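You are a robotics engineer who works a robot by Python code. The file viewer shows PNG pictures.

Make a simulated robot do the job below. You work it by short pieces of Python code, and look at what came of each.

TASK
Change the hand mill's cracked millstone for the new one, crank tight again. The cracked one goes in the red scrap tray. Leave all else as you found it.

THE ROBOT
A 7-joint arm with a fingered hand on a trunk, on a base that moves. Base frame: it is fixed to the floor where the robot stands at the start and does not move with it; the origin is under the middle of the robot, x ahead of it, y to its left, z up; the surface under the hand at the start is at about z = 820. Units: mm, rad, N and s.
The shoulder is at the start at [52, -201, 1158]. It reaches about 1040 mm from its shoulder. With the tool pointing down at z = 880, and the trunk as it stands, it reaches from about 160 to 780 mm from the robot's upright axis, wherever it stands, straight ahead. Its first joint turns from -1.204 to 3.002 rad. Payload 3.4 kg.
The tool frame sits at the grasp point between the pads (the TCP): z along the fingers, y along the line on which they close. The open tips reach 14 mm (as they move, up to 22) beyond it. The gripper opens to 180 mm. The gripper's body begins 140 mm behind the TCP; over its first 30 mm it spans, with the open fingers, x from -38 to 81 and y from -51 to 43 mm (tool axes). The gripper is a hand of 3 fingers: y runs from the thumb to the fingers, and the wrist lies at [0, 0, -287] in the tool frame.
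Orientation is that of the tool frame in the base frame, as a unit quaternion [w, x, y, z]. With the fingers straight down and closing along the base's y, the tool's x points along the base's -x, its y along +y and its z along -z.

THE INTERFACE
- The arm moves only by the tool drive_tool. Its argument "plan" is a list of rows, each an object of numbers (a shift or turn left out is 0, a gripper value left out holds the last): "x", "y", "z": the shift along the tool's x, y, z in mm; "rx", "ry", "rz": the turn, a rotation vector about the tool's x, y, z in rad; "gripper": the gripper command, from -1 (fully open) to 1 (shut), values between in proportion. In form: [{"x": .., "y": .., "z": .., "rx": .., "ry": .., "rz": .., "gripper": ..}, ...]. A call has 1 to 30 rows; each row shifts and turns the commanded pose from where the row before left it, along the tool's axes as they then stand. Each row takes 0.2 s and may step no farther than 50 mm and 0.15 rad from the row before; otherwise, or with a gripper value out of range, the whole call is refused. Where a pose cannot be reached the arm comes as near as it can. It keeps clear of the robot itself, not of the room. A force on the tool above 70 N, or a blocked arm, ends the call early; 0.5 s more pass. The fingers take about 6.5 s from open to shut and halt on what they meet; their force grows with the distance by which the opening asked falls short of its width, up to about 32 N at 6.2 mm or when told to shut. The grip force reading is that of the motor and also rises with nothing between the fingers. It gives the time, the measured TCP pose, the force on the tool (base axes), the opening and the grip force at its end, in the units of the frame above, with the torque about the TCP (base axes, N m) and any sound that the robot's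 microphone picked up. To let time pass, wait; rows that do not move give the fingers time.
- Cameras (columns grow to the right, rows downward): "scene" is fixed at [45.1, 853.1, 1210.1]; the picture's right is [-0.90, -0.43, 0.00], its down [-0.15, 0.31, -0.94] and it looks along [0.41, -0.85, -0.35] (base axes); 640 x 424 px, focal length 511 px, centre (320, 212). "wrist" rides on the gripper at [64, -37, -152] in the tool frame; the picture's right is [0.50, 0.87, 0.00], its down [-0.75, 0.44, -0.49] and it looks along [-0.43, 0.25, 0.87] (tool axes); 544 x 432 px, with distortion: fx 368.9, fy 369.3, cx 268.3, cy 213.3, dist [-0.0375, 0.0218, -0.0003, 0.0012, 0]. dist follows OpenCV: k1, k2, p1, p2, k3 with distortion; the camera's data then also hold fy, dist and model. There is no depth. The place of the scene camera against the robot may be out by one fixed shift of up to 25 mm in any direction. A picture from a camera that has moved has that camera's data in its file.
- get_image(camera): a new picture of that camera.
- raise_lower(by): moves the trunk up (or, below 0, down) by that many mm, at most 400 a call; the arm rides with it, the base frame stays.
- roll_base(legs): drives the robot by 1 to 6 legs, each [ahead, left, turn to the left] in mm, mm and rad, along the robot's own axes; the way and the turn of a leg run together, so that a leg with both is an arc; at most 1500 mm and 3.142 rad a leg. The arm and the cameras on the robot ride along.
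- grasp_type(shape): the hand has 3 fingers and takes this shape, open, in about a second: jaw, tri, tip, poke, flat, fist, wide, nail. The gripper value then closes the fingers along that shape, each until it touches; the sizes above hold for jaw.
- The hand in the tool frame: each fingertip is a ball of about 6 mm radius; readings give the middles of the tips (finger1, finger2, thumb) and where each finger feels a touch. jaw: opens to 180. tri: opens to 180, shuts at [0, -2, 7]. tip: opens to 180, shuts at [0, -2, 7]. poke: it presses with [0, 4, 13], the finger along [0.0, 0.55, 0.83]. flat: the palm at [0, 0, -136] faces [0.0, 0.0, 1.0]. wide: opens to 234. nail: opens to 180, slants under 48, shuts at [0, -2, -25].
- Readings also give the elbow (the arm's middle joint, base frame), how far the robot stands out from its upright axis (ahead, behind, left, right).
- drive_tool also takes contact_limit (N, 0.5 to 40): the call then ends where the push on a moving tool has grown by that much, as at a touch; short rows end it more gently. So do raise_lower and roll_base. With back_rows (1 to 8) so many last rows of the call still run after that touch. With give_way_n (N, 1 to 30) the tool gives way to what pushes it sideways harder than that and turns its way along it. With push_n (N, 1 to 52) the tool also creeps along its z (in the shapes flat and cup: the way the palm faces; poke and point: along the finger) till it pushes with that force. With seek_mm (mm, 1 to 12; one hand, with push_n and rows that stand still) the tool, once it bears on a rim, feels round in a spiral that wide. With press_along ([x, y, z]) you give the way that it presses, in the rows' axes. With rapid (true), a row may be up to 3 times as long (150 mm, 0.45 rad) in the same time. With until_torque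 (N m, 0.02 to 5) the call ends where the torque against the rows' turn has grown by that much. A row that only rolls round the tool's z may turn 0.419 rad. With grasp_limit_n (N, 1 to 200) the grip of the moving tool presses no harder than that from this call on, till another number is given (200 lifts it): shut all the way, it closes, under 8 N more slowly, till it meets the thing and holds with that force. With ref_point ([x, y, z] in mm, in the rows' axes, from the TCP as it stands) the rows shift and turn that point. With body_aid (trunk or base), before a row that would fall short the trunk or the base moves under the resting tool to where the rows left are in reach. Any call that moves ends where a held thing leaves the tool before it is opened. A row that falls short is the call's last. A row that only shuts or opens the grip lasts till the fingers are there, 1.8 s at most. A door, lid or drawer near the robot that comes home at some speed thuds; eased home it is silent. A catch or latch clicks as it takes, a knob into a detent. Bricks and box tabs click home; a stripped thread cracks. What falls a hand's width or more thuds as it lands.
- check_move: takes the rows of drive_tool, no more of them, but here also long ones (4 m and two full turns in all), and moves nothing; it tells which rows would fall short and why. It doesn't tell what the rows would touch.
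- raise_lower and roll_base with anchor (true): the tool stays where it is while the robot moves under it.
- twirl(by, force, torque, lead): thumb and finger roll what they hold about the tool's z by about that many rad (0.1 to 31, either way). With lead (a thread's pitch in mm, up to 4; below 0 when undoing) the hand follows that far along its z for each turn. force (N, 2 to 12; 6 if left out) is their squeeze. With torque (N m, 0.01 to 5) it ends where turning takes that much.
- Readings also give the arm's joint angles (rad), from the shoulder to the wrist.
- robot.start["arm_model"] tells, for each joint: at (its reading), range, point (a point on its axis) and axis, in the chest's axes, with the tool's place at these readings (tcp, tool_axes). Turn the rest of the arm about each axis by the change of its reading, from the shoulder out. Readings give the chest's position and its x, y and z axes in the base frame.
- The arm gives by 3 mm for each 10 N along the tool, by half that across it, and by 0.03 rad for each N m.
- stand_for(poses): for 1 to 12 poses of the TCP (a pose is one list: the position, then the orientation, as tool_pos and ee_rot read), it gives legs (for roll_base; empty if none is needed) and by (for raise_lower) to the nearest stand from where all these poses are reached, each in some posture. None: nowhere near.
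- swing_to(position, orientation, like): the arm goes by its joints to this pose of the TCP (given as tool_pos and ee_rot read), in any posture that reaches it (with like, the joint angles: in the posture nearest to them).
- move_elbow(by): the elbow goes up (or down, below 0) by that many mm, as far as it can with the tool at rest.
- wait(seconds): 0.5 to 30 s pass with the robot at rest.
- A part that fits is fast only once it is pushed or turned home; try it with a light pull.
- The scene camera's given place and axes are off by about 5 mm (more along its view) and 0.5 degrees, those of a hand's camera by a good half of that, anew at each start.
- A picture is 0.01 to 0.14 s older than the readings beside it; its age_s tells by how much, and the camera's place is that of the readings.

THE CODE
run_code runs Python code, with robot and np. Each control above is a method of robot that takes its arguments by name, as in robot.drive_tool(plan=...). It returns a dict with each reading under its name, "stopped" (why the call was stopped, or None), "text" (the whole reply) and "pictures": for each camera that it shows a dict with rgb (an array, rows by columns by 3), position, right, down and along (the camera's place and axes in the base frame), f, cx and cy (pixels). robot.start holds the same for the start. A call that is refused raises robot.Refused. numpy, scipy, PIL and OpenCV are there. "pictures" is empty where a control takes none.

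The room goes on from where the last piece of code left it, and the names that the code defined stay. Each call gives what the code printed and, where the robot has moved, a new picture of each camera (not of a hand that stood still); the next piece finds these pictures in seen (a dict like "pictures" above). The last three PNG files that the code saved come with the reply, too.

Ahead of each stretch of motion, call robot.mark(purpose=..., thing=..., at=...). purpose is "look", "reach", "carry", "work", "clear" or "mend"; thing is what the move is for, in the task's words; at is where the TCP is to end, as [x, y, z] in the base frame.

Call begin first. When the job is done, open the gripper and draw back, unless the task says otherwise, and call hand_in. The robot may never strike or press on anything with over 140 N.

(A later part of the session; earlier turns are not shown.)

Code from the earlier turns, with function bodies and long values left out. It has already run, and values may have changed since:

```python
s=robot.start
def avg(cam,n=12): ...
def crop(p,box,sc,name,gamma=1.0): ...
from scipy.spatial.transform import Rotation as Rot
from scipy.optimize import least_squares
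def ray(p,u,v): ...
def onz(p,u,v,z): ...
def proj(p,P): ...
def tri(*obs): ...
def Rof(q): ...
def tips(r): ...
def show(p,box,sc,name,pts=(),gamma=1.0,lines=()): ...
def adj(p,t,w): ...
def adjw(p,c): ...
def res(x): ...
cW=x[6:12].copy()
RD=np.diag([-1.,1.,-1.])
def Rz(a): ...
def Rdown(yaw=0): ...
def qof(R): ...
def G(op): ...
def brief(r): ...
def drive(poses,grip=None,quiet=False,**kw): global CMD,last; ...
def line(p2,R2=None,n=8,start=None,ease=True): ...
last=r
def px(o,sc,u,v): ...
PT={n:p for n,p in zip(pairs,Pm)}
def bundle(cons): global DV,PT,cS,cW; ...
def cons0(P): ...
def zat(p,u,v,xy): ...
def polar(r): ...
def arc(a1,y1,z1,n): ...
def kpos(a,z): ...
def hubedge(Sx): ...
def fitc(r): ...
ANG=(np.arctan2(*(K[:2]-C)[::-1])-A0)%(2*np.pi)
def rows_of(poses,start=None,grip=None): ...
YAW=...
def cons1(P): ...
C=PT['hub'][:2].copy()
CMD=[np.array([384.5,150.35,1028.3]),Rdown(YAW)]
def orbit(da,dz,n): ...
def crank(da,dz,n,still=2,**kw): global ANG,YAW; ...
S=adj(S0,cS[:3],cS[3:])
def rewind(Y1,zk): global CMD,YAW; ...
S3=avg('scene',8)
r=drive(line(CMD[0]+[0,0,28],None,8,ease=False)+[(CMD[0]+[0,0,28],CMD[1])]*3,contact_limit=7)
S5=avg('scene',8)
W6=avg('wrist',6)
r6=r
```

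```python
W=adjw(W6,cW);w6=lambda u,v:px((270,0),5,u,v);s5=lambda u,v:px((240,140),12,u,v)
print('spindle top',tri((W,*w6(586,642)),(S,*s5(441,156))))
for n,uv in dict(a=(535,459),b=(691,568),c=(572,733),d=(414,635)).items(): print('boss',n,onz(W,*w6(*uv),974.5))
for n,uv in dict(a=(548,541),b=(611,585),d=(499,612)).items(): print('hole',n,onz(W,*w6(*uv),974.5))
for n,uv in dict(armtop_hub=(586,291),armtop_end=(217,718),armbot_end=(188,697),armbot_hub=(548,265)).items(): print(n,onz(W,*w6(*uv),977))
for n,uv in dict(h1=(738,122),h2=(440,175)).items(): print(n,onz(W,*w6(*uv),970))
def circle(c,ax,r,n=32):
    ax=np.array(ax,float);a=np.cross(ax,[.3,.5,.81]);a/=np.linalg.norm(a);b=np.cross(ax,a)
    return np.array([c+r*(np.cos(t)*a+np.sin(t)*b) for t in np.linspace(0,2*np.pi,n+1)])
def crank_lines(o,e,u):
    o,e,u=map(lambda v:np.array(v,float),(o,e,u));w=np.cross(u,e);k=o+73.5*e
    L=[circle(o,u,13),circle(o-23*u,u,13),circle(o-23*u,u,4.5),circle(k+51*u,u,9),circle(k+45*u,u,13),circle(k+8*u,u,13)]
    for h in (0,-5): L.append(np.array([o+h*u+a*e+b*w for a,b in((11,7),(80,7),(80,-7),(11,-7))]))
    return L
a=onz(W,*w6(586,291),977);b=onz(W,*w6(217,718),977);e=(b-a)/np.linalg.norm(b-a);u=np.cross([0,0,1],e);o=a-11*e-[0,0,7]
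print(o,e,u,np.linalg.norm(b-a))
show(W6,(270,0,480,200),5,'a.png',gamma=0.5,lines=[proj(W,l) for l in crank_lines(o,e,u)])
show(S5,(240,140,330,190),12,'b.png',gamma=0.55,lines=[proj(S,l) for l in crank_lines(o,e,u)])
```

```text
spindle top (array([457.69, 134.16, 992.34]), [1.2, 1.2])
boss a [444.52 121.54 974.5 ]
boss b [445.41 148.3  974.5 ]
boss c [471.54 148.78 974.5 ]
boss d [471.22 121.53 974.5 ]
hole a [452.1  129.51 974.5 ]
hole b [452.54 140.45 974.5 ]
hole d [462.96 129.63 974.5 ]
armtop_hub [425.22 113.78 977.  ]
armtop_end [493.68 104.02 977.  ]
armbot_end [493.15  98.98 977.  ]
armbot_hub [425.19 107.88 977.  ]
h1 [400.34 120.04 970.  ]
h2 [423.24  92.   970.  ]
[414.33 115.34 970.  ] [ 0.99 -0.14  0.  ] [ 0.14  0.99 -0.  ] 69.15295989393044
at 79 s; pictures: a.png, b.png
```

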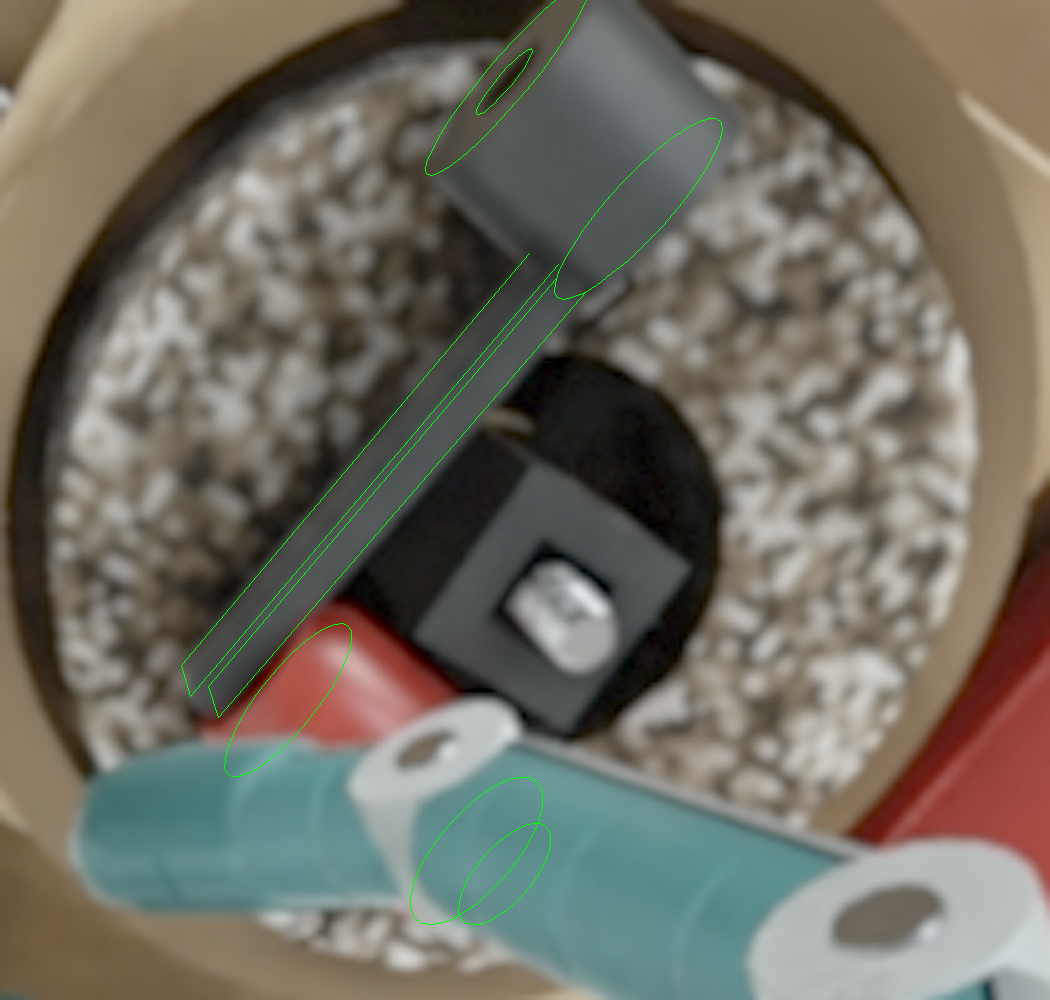

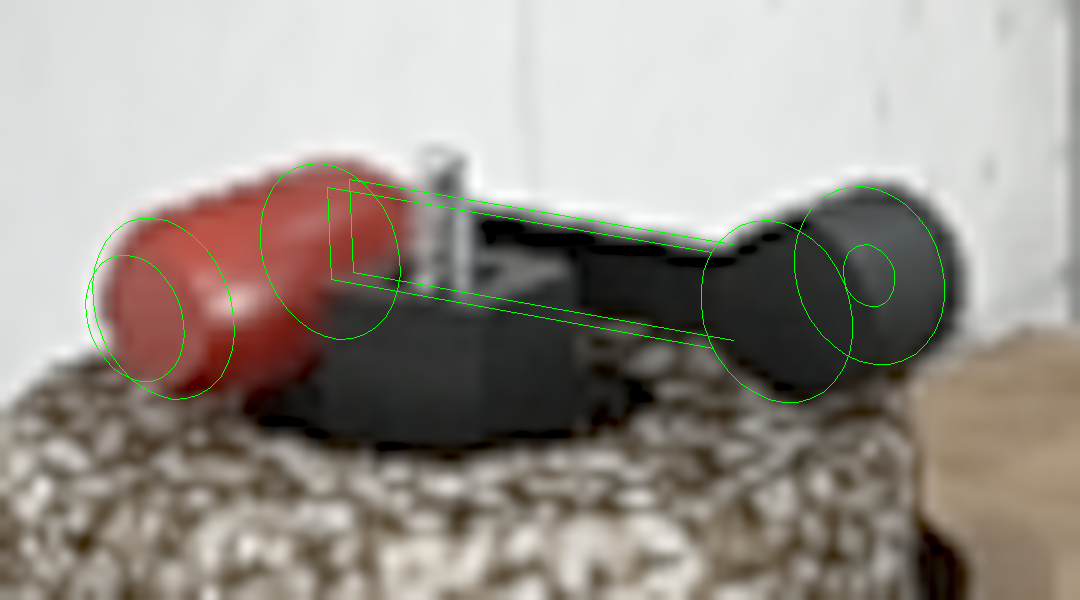

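```python
def Rhor(al):
    z=np.array([np.cos(al),np.sin(al),0]);y=np.array([0,0,-1.]);return np.c_[np.cross(y,z),y,z]
for deg in (35,45,55,65,80):
    al=np.radians(deg);yw=al+np.pi/2;Rh=Rhor(al);tcp=np.r_[C,1000]+37*Rh[:,0]-7*Rh[:,2]
    ps=[([450,-60,1040],Rdown(0)),([450,-60,900],Rdown(yw)),([450,-60,840],Rdown(yw)),([450,-60,920],Rdown(yw)),(tcp+[0,0,70]-60*Rh[:,2],Rh),(tcp+[0,0,40],Rh),(tcp,Rh),(tcp-60*Rh[:,2],Rh)]
    print(deg,robot.check_move(plan=rows_of(ps))['text'])
```

```text
35 would fall short: row 5, 6, 7, 8 (row 5: joint 4 at its end (1 is at the shoulder); short by 173.0 mm and 1.379 rad; the last pose is in reach with the trunk moved by 50.0 mm; with body_aid the robot looks for a place from which the rows are in reach)
fingertips at the last pose, as now bent (base frame): [[438.0, 58.0, 991.0], [422.0, 81.0, 991.0], [430.0, 70.0, 1016.0]]
45 would fall short: row 5, 6, 7, 8 (row 5: joint 4 at its end (1 is at the shoulder); short by 162.0 mm and 1.326 rad; another posture of the arm reaches the last pose; with body_aid the robot looks for a place from which the rows are in reach)
fingertips at the last pose, as now bent (base frame): [[451.0, 56.0, 991.0], [432.0, 75.0, 991.0], [441.0, 66.0, 1016.0]]
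55 would fall short: row 5, 6, 7, 8 (row 5: joint 4 at its end (1 is at the shoulder); short by 148.0 mm and 1.204 rad; another posture of the arm reaches the last pose; with body_aid the robot looks for a place from which the rows are in reach)
fingertips at the last pose, as now bent (base frame): [[465.0, 56.0, 991.0], [443.0, 72.0, 991.0], [454.0, 64.0, 1016.0]]
65 would fall short: row 5, 6, 7, 8 (row 5: joint 6, 7 at its end (1 is at the shoulder); short by 170.0 mm and 1.414 rad; another posture of the arm reaches the last pose; with body_aid the robot looks for a place from which the rows are in reach)
fingertips at the last pose, as now bent (base frame): [[479.0, 59.0, 991.0], [454.0, 70.0, 991.0], [466.0, 65.0, 1016.0]]
80 would fall short: row 2, 3, 4, 5, 6, 7, 8 (row 2: joint 7 at its end (1 is at the shoulder); short by 12.0 mm and 0.227 rad; another posture of the arm reaches the last pose; with body_aid the robot looks for a place from which the rows are in reach)
fingertips at the last pose, as now bent (base frame): [[498.0, 67.0, 992.0], [471.0, 71.0, 991.0], [484.0, 69.0, 1017.0]]
at 79 s; pictures: scene, wrist
```

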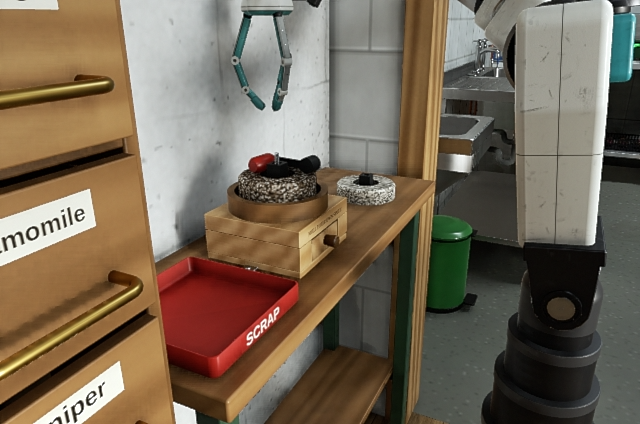

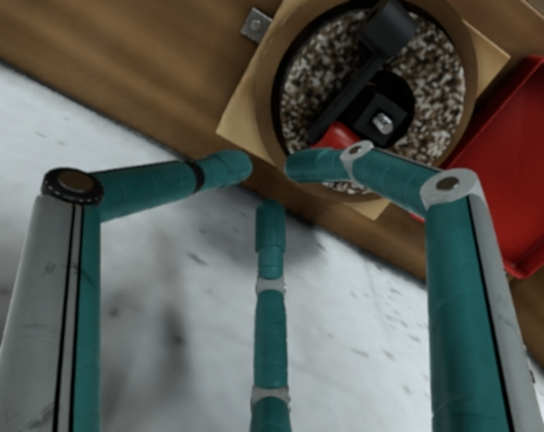

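```python
AM=s['arm_model'];Q0=np.array(AM['at']);RG=np.array(AM['range']);JP=np.array(AM['point']);JA=np.array(AM['axis']);JA/=np.linalg.norm(JA,axis=1)[:,None]
TA=np.array(AM['tool_axes']).T
def rod(a,t):
    K=np.array([[0,-a[2],a[1]],[a[2],0,-a[0]],[-a[1],a[0],0]]);return np.eye(3)+np.sin(t)*K+(1-np.cos(t))*K@K
def fk(q,ch=None,allp=False):
    cp,cR=ch or (np.array(last['chest position']),np.array(last['chest axes']).T)
    R=cR.copy();t=cp.copy();pts=[]
    for i in range(7):
        pts.append(R@JP[i]+t);Ri=rod(JA[i],q[i]-Q0[i]);t=t+R@(JP[i]-Ri@JP[i]);R=R@Ri
    p=R@np.array(AM['tcp'])+t
    return (p,R@TA,np.array(pts)) if allp else (p,R@TA)
print(fk(last['joint angles']),last['tool_pos'])
def ik(p,R,q0,ch=None,w=0.5,wm=0.0):
    mid=RG.mean(1);half=(RG[:,1]-RG[:,0])/2
    def res(q):
        a,b=fk(q,ch);return np.r_[a-p,300*Rot.from_matrix(R.T@b).as_rotvec(),w*(q-q0),wm*((q-mid)/half)**3]
    f=least_squares(res,np.clip(q0,RG[:,0]+1e-3,RG[:,1]-1e-3),bounds=(RG[:,0],RG[:,1]),max_nfev=60)
    return f.x,np.linalg.norm(f.fun[:6])
rng=np.random.default_rng(0)
for deg in (45,60,75,90):
    al=np.radians(deg);Rh=Rhor(al);tcp=np.r_[C,1015]+37*Rh[:,0]-7*Rh[:,2];sol=[]
    for k in range(14):
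        q,e_=ik(tcp,Rh,rng.uniform(RG[:,0],RG[:,1]),w=0,wm=3)
        if e_<1 and all(np.abs(q-z).max()>.3 for z in sol): sol.append(q);print(deg,q,'elbow',fk(q,allp=True)[2][3])
```

```text
(array([ 495.85,   74.87, 1068.37]), array([[-1.  ,  0.01,  0.  ],
       [ 0.01,  1.  , -0.  ],
       [-0.  , -0.  , -1.  ]])) [498.8, 72.7, 1066.0]
45 [-0.14  0.63  0.05  2.39 -1.78  0.54 -0.59] elbow [   8.15 -269.38  848.53]
45 [ 0.47  1.36 -0.95  2.39 -1.32 -0.33 -0.8 ] elbow [ 106.61 -411.12 1064.44]
60 [ 0.02  0.91 -0.21  2.22 -1.07  0.45 -1.16] elbow [  63.65 -339.79  912.99]
60 [ 1.65  1.39 -1.87  2.25 -2.37 -0.29  0.56] elbow [ 149.54 -413.4  1143.53]
75 [-0.8   2.21  0.36  2.   -2.15 -0.87  0.51] elbow [ 259.02 -341.18 1280.39]
75 [ 0.27  1.02 -0.19  2.32  2.19 -0.63  2.2 ] elbow [ 116.55 -364.31  956.76]
75 [ 1.98  1.24 -2.18  2.08 -2.67 -0.57  0.95] elbow [ 201.9  -394.73 1183.68]
75 [ 0.23  0.81 -0.26  2.01 -0.94  0.83 -1.25] elbow [ 117.4  -313.31  891.38]
90 [ 0.43  0.74 -0.15  2.09  2.2  -1.12  2.21] elbow [ 174.22 -296.34  894.65]
90 [ 0.59  0.94 -0.69  1.82 -0.58  0.97 -1.53] elbow [ 187.8  -338.72  952.79]
90 [-0.9   2.33  0.48  1.79 -2.37 -1.08  0.76] elbow [ 301.21 -307.68 1279.45]
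90 [ 0.45  0.7  -0.35  1.77 -0.89  1.17 -1.29] elbow [ 182.71 -279.23  882.84]
90 [ 2.01  1.04 -2.23  1.85 -2.73 -0.9   1.05] elbow [ 263.18 -358.92 1208.12]
at 79 s; pictures: none, as the robot has not moved
```

```python
o=np.array([412.8,116,970.]);H=o-11.5*u-3*e;YAW=np.radians(22)
robot.mark(purpose='mend',thing='crank',at=[H[0],H[1],977])
r=drive(line([H[0],H[1],1012],Rdown(YAW),10),grip=G(46))
W7=avg('wrist',6);r7=r;W=adjw(W7,cW)
show(W7,(180,90,420,330),4.5,'a.png',gamma=0.55,lines=[proj(W,l) for l in crank_lines(o,e,u)],pts=proj(W,[np.r_[C,992.3]]))
```

```text
{'stopped': None, 'clock': 81.2, 'tool_pos': [410.0, 105.0, 1012.3], 'ee_rot': [0.002, -0.192, 0.981, -0.001], 'wrist_force': [-0.9, 0.9, -0.2], 'wrist_torque': [-0.01, 0.0, -0.02], 'opening': 45.2, 'finger_force': 0.0, 'joint angles': [2.185, 0.668, -1.614, 2.332, 2.042, -1.503, -0.318]}
    {'fingertips': [[25.8, 15.1, 7.4], [-25.1, 13.9, 7.8], [0.4, -28.9, 7.2]], "joints allow a turn about the tool's z of": [3.84, -2.793]}
at 81 s; pictures: scene, wrist, a.png
```

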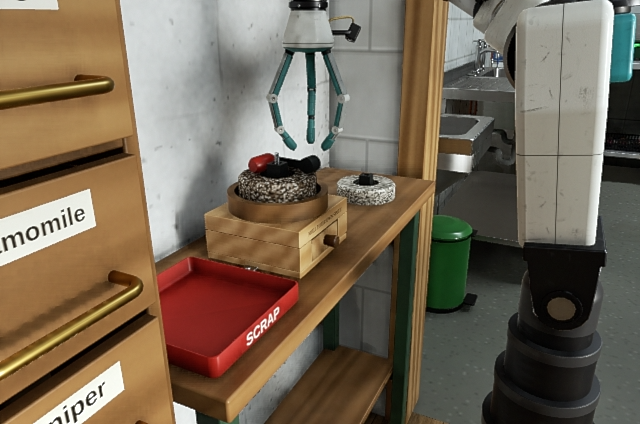

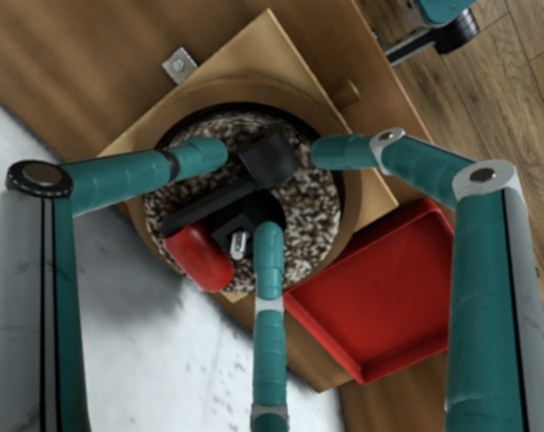

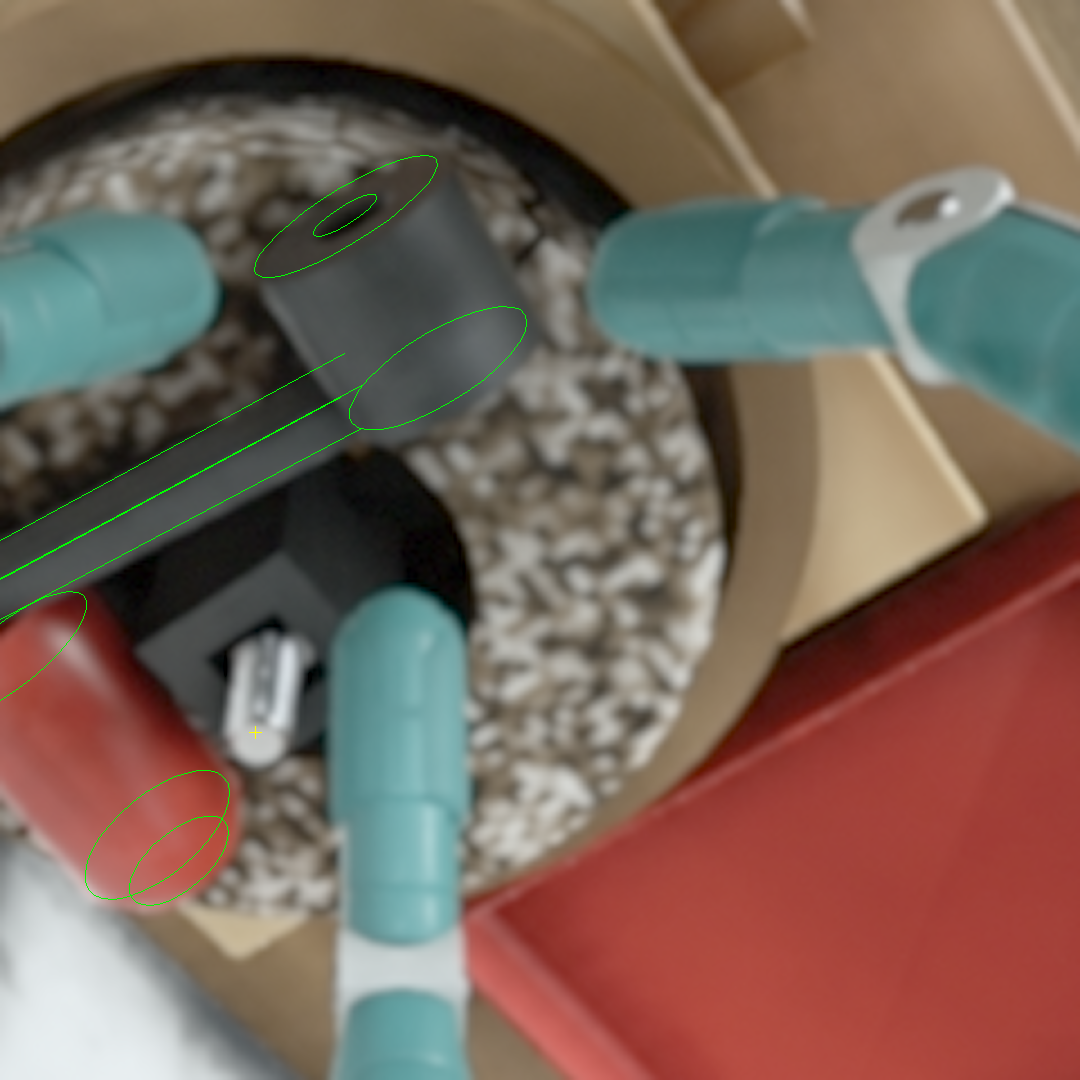

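```python
CMD[0]=np.array([409.3,105.0,1012.2])
r=drive(line([407.6,106,977.5],None,6),grip=G(42),contact_limit=6)
if not r['stopped']:
    r=drive([tuple(CMD)]*3,grip=G(14),grasp_limit_n=8)
W8=avg('wrist',6);show(W8,(140,80,400,300),4,'a.png',gamma=0.55)
S6=avg('scene',6);show(S6,(240,120,350,200),9,'b.png',gamma=0.55)
```

```text
{'stopped': None, 'clock': 83.3, 'tool_pos': [408.0, 105.4, 976.2], 'ee_rot': [0.0, -0.191, 0.982, -0.001], 'wrist_force': [-0.9, -0.1, -1.1], 'wrist_torque': [-0.04, 0.01, 0.02], 'opening': 43.7, 'finger_force': 0.1, 'joint angles': [2.128, 0.672, -1.656, 2.377, 1.951, -1.463, -0.283]}
    {'fingertips': [[23.6, 13.7, 6.8], [-24.0, 13.8, 6.3], [0.3, -28.0, 6.8]], "joints allow a turn about the tool's z of": [4.014, -2.793]}
{'stopped': None, 'clock': 84.5, 'tool_pos': [408.0, 105.4, 976.0], 'ee_rot': [0.0, -0.191, 0.982, -0.001], 'wrist_force': [0.5, 0.4, 0.6], 'wrist_torque': [0.04, -0.01, -0.01], 'opening': 30.4, 'finger_force': 5.9, 'joint angles': [2.128, 0.672, -1.656, 2.377, 1.951, -1.463, -0.283]}
    {'mean force': [0.03, -0.02, -0.09], 'fingertips': [[14.9, 8.0, 5.8], [-16.4, 9.2, 6.1], [0.2, -19.1, 6.2]], 'touch': [[11.0, 5.7, 5.9], [-14.1, 5.6, 6.0], [-1.9, -15.2, 6.6]], "joints allow a turn about the tool's z of": [4.014, -2.793]}
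at 85 s; pictures: scene, wrist, a.png, b.png
```

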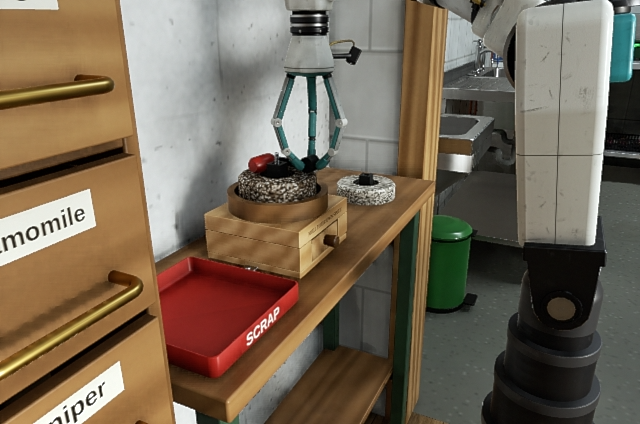

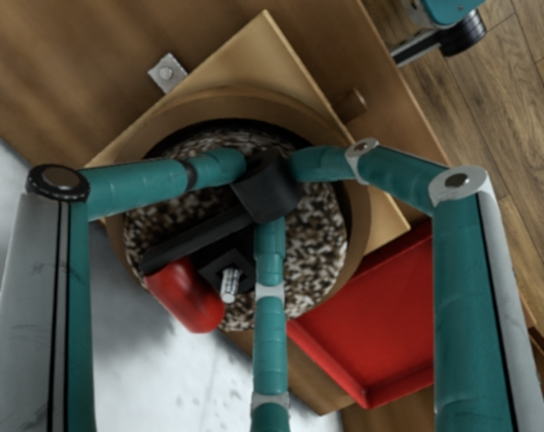

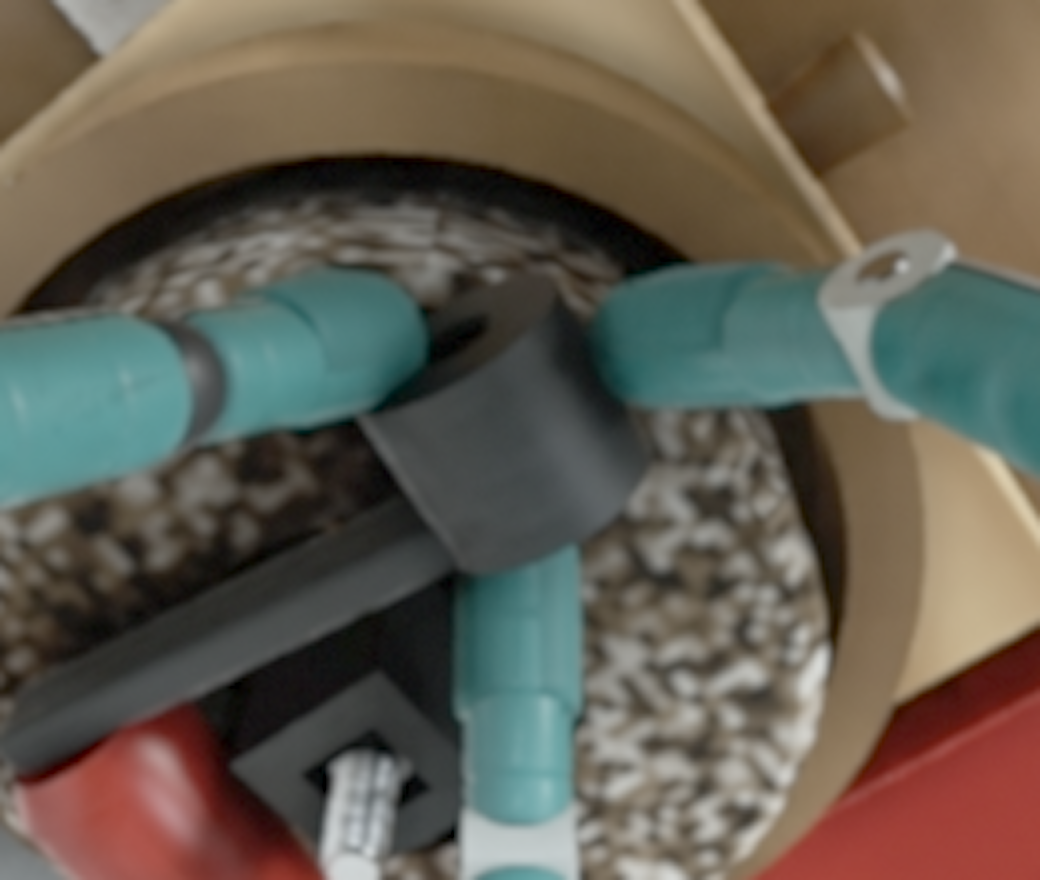

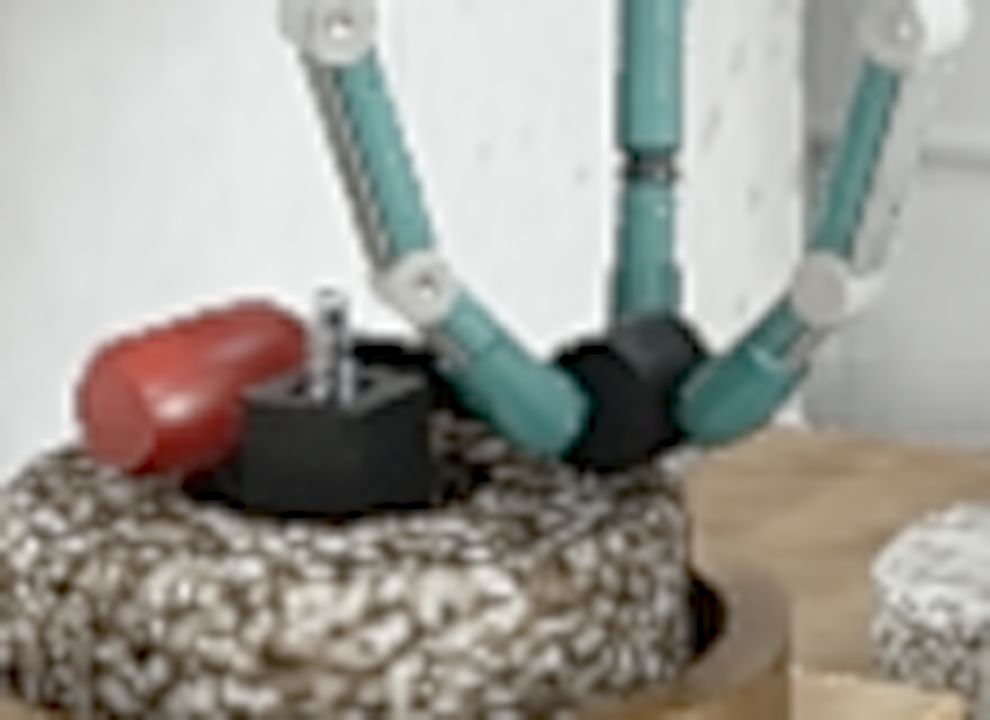

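```python
robot.mark(purpose='carry',thing='crank',at=[434,-45,840])
ps=line(CMD[0]+[0,0,8],None,4)
r=drive([tuple(CMD)]+ps+[ps[-1]]*4)
W8=avg('wrist',6);show(W8,(140,80,400,300),4,'a.png',gamma=0.55)
S6=avg('scene',6);show(S6,(240,120,350,200),9,'b.png',gamma=0.55)
```

```text
{'stopped': None, 'clock': 87.1, 'tool_pos': [407.7, 107.3, 984.6], 'ee_rot': [0.001, -0.191, 0.982, 0.0], 'wrist_force': [0.6, 0.8, -0.7], 'wrist_torque': [0.03, -0.01, 0.03], 'opening': 29.8, 'finger_force': 7.9, 'joint angles': [2.142, 0.668, -1.648, 2.372, 1.972, -1.468, -0.286]}
    {'mean force': [0.48, 0.15, -0.74], 'fingertips': [[13.9, 7.5, 5.9], [-16.2, 7.9, 6.0], [0.2, -19.1, 6.2]], 'touch': [[9.9, 5.6, 3.6], [-13.5, 4.9, 6.5], [-1.9, -16.1, 6.4]], "joints allow a turn about the tool's z of": [4.014, -2.793]}
at 87 s; pictures: scene, wrist, a.png, b.png
```

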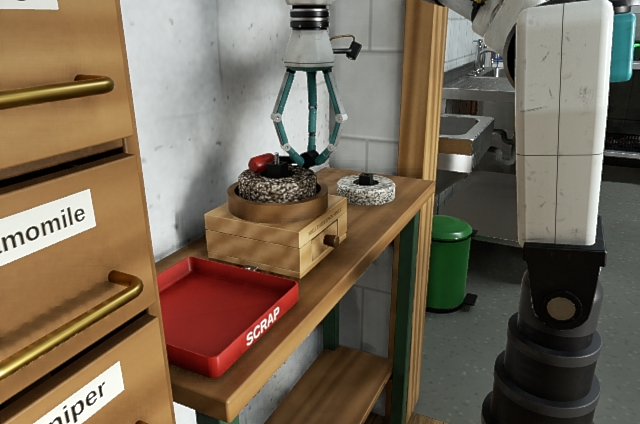

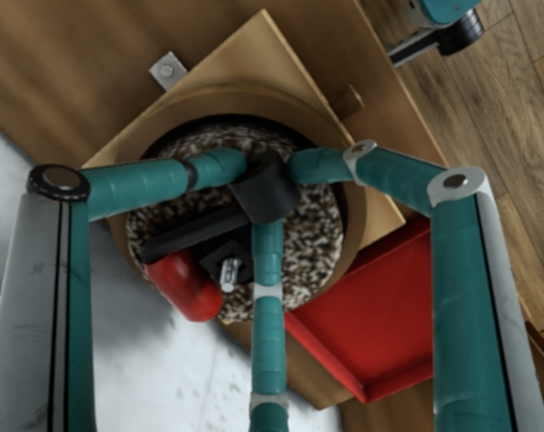

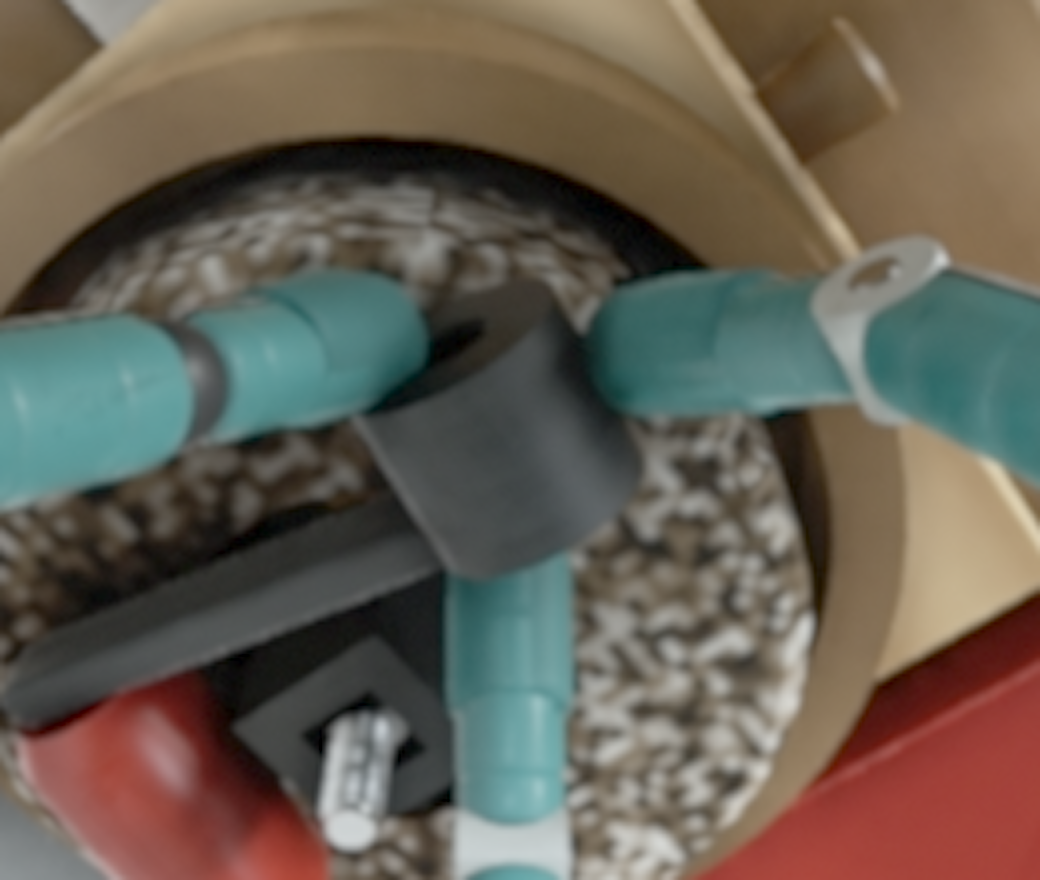

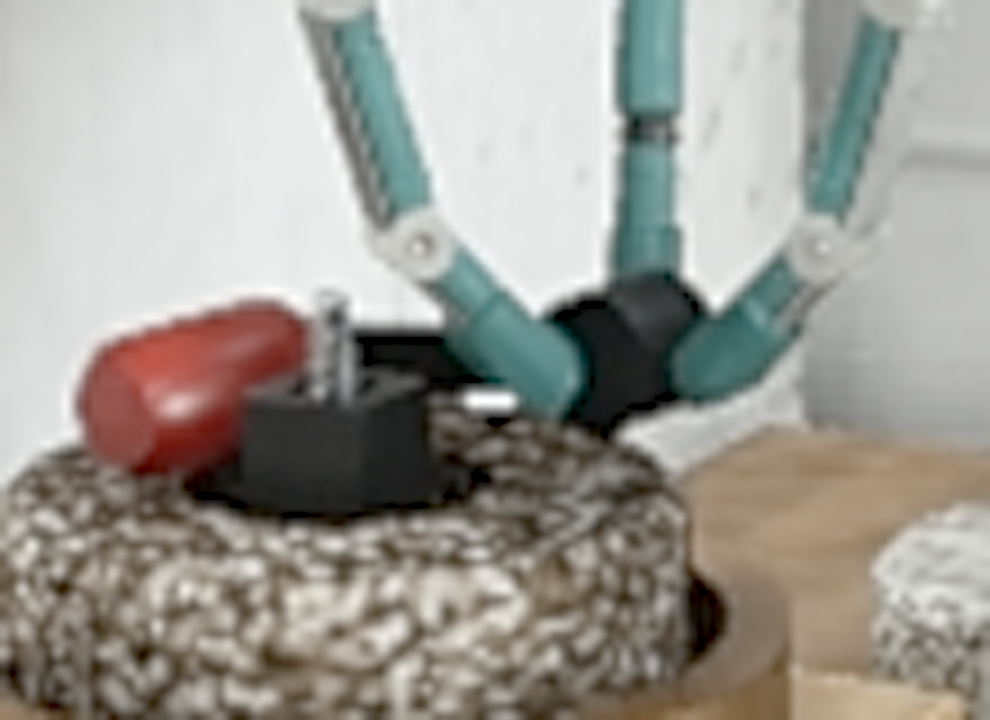

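```python
robot.mark(purpose='mend',thing='crank',at=[418,91.5,976.5])
ps=line([418,91.5,979],None,8)+[(np.array([418,91.5,977.3]),CMD[1])]
r=drive(ps)
if not r['stopped']:
    r=drive([tuple(CMD)],grip=G(42))
W8=avg('wrist',6);W=adjw(W8,cW)
o=np.array([412.3,117,970.])+[10.4,-14.5,0]
def crank_lines(o,e,u):
    o,e,u=map(lambda v:np.array(v,float),(o,e,u));w=np.cross(u,e);k=o+73.5*e
    L=[circle(o,u,13),circle(o-24*u,u,13),circle(o-24*u,u,4.5),circle(k+51*u,u,9),circle(k+45*u,u,13),circle(k+8*u,u,13)]
    for h in (0,-6): L.append(np.array([o+h*u+a*e+b*w for a,b in((11,7),(80,7),(80,-7),(11,-7))]))
    return L
show(W8,(120,100,380,350),4,'a.png',gamma=0.55,lines=[proj(W,l) for l in crank_lines(o,e,u)])
S6=avg('scene',6);show(S6,(240,120,350,200),9,'b.png',gamma=0.55,lines=[proj(S,l) for l in crank_lines(o,e,u)])
```

```text
{'stopped': None, 'clock': 89.2, 'tool_pos': [418.1, 91.6, 977.1], 'ee_rot': [0.002, -0.192, 0.981, 0.0], 'wrist_force': [-0.9, 1.1, 0.8], 'wrist_torque': [-0.01, -0.04, 0.06], 'opening': 29.4, 'finger_force': 8.1, 'joint angles': [2.122, 0.707, -1.665, 2.367, 1.941, -1.475, -0.33]}
    {'fingertips': [[15.2, 7.7, 5.9], [-14.2, 8.7, 6.8], [0.2, -19.1, 6.2]], 'touch': [[11.2, 6.0, 5.0], [-12.7, 5.7, 6.6], [-1.5, -15.1, 6.3]], "joints allow a turn about the tool's z of": [4.189, -2.793]}
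{'stopped': None, 'clock': 90.5, 'tool_pos': [418.3, 91.6, 976.8], 'ee_rot': [0.001, -0.191, 0.982, 0.0], 'wrist_force': [0.0, 0.0, -0.3], 'wrist_torque': [0.0, -0.01, -0.02], 'opening': 40.8, 'finger_force': 0.0, 'joint angles': [2.121, 0.705, -1.667, 2.365, 1.941, -1.475, -0.328]}
    {'mean force': [-0.32, -0.03, 0.04], 'fingertips': [[22.6, 12.6, 6.7], [-23.2, 14.1, 6.8], [0.4, -26.7, 7.0]], "joints allow a turn about the tool's z of": [4.189, -2.793]}
at 91 s; pictures: scene, wrist, a.png, b.png
```

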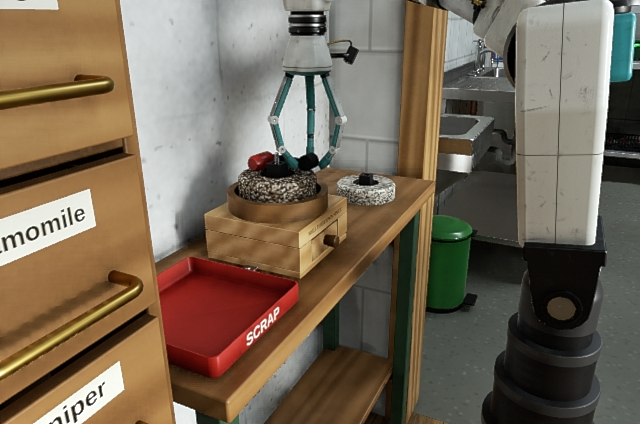

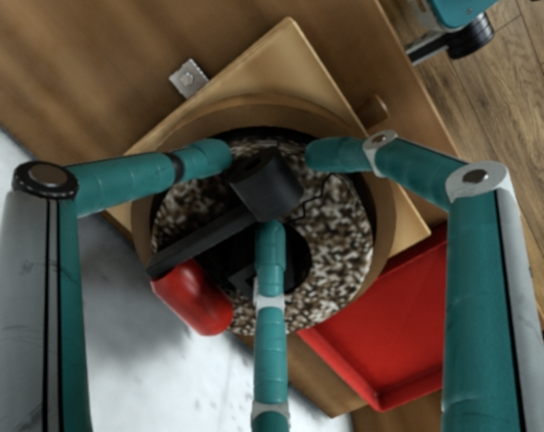

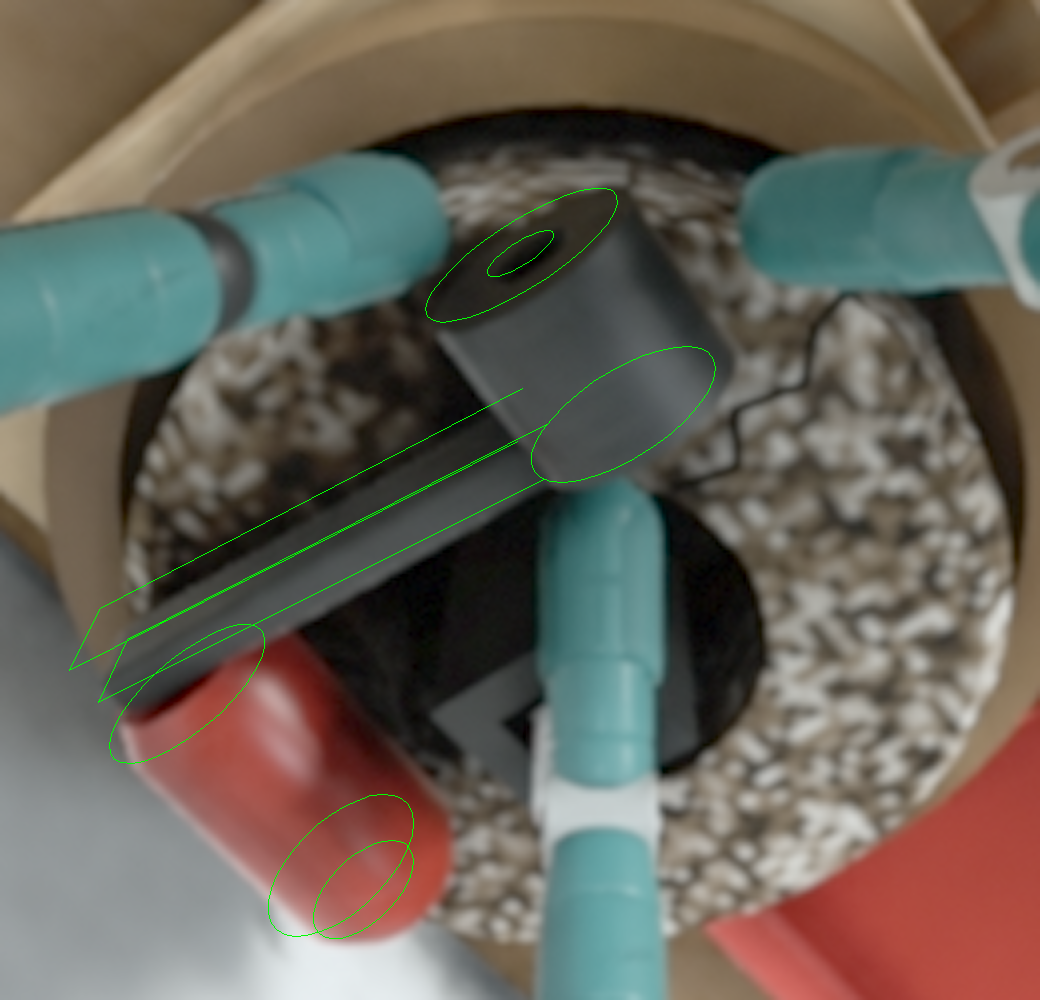

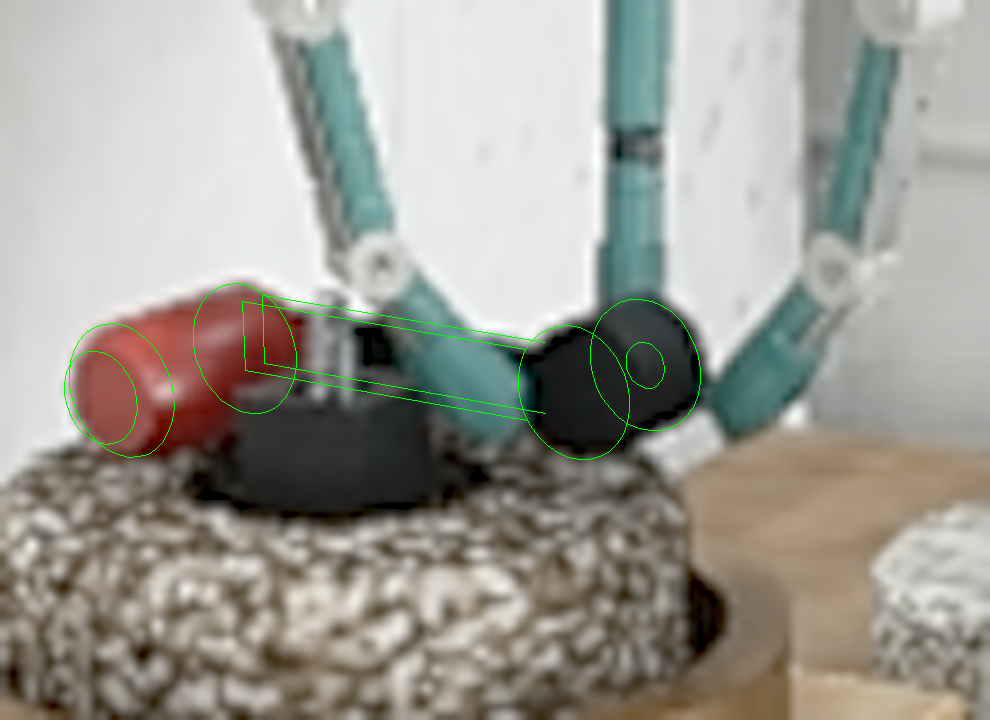

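```python
w8=lambda u_,v_:onz(W,*px((120,100),4,u_,v_),977)
a,b,c_,d_=w8(555,488),w8(128,718),w8(528,447),w8(108,680);print(a,b,c_,d_)
e=(b+d_-a-c_);e/=np.linalg.norm(e);u=np.cross([0,0,1],e);print(np.degrees(np.arctan2(e[1],e[0])),(a-c_)@u,(b-d_)@u)
M=(a+c_)/2+21*e+2.5*u;YAW=np.arctan2(e[1],e[0]);print(M)
from scipy.interpolate import PchipInterpolator
def spline(keys,n,start=None,ease=True):
    p,R=start or CMD
    ts=np.array([0]+[k[0] for k in keys]);P=np.array([p]+[k[1] for k in keys],float)
    Y=np.array([y0 if (y0:=getattr(spline,'y0',None)) is not None else Rot.from_matrix(R@RD.T).as_rotvec()[2]]+[k[2] for k in keys])
    t=np.arange(1,n+1)/n
    if ease: t=.5*t+.5*t*t*(3-2*t)
    return [(a,Rdown(b)) for a,b in zip(PchipInterpolator(ts,P)(t),PchipInterpolator(ts,Y)(t))]
robot.mark(purpose='mend',thing='crank',at=[M[0],M[1],977])
p0=CMD[0].copy();y0=np.radians(22)
ps=spline([(.3,p0+[0,0,24],y0),(.6,(p0+np.r_[M[:2],977])/2+[0,0,30],(y0+YAW)/2),(1,np.r_[M[:2],999],YAW)],10)
r=drive(ps,grip=[G(42)]*3+[G(24)]*7)
W9=avg('wrist',4);W=adjw(W9,cW);o=(a+c_)/2-11*e+3*u-[0,0,7]
show(W9,(140,60,400,300),4,'a.png',gamma=0.55,lines=[proj(W,l) for l in crank_lines(o,e,u)],pts=proj(W,tips(r)*[1,1,0]+[0,0,970]))
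print('tips in crank coords',(tips(r)-o)@np.c_[e,u])
```

```text
[433.23 102.87 977.  ] [500.82  95.54 977.  ] [432.22  96.46 977.  ] [498.18  89.51 977.  ]
-6.100940873108391 6.479949424241215 6.282154377207236
[453.87  99.92 977.  ]
{'stopped': None, 'clock': 93.1, 'tool_pos': [454.8, 99.0, 997.5], 'ee_rot': [0.001, 0.053, 0.999, 0.0], 'wrist_force': [0.6, 0.2, 0.0], 'wrist_torque': [0.0, 0.02, 0.0], 'opening': 24.1, 'finger_force': 0.1, 'joint angles': [2.187, 0.653, -1.719, 2.229, 1.986, -1.466, 0.065]}
    {'fingertips': [[15.8, 8.7, 6.6], [-16.2, 8.9, 7.2], [-0.4, -18.3, 7.1]], "joints allow a turn about the tool's z of": [3.665, -3.142]}
tips in crank coords [[ 17.23   7.38]
 [ 49.23   7.6 ]
 [ 33.44 -19.61]]
at 93 s; pictures: scene, wrist, a.png
```

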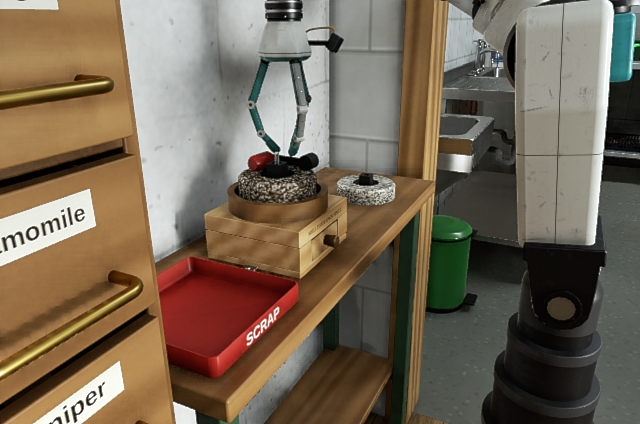

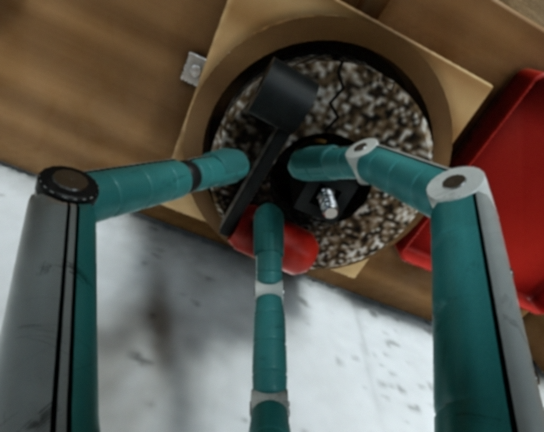

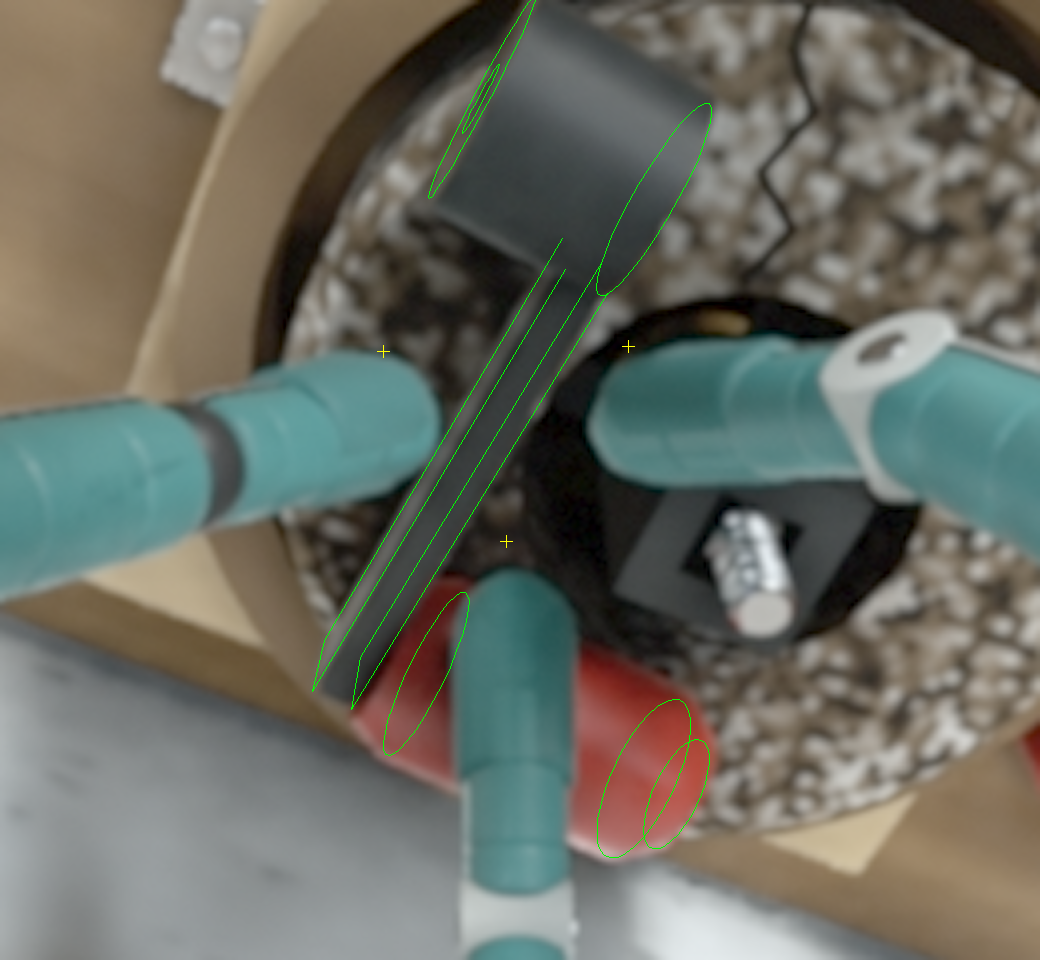

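```python
tg=CMD[0]+1.5*u-2.5*e;tg[2]=977.3
r=drive(line(tg,None,5),grip=G(24),contact_limit=5)
if not r['stopped']:
    r=drive([tuple(CMD)]*4,grip=1,grasp_limit_n=14)
    if r.get('touch') and all(t is not None for t in r['touch']):
        robot.mark(purpose='carry',thing='crank',at=[465,-60,840])
        ps=line(CMD[0]+[0,0,9],None,4)
        r=drive(ps+[ps[-1]]*5)
W10=avg('wrist',6);show(W10,(140,60,400,300),4,'a.png',gamma=0.55);r10=r
S6=avg('scene',6);show(S6,(235,120,345,200),9,'b.png',gamma=0.55)
```

```text
{'stopped': None, 'clock': 94.7, 'tool_pos': [453.2, 101.3, 976.8], 'ee_rot': [0.002, 0.053, 0.999, 0.0], 'wrist_force': [-0.1, 0.8, -0.3], 'wrist_torque': [-0.03, 0.0, -0.02], 'opening': 24.1, 'finger_force': 0.1, 'joint angles': [2.154, 0.651, -1.738, 2.26, 1.937, -1.436, 0.091]}
    {'fingertips': [[15.8, 8.7, 6.6], [-16.2, 8.9, 7.2], [-0.4, -18.3, 7.1]], "joints allow a turn about the tool's z of": [3.665, -3.142]}
{'stopped': None, 'clock': 96.8, 'tool_pos': [453.1, 101.2, 976.5], 'ee_rot': [0.002, 0.053, 0.999, 0.0], 'wrist_force': [0.5, -0.7, 0.3], 'wrist_torque': [0.03, 0.01, 0.03], 'opening': 8.0, 'finger_force': 13.7, 'joint angles': [2.152, 0.653, -1.738, 2.26, 1.936, -1.436, 0.091]}
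    {'mean force': [0.03, 0.01, -0.08], 'fingertips': [[4.0, 3.0, 6.9], [-4.5, 3.8, 5.6], [-0.2, -11.9, 5.1]], 'touch': [None, None, [0.2, -7.8, 6.6]], "joints allow a turn about the tool's z of": [3.665, -3.142]}
at 97 s; pictures: scene, wrist, a.png, b.png
```

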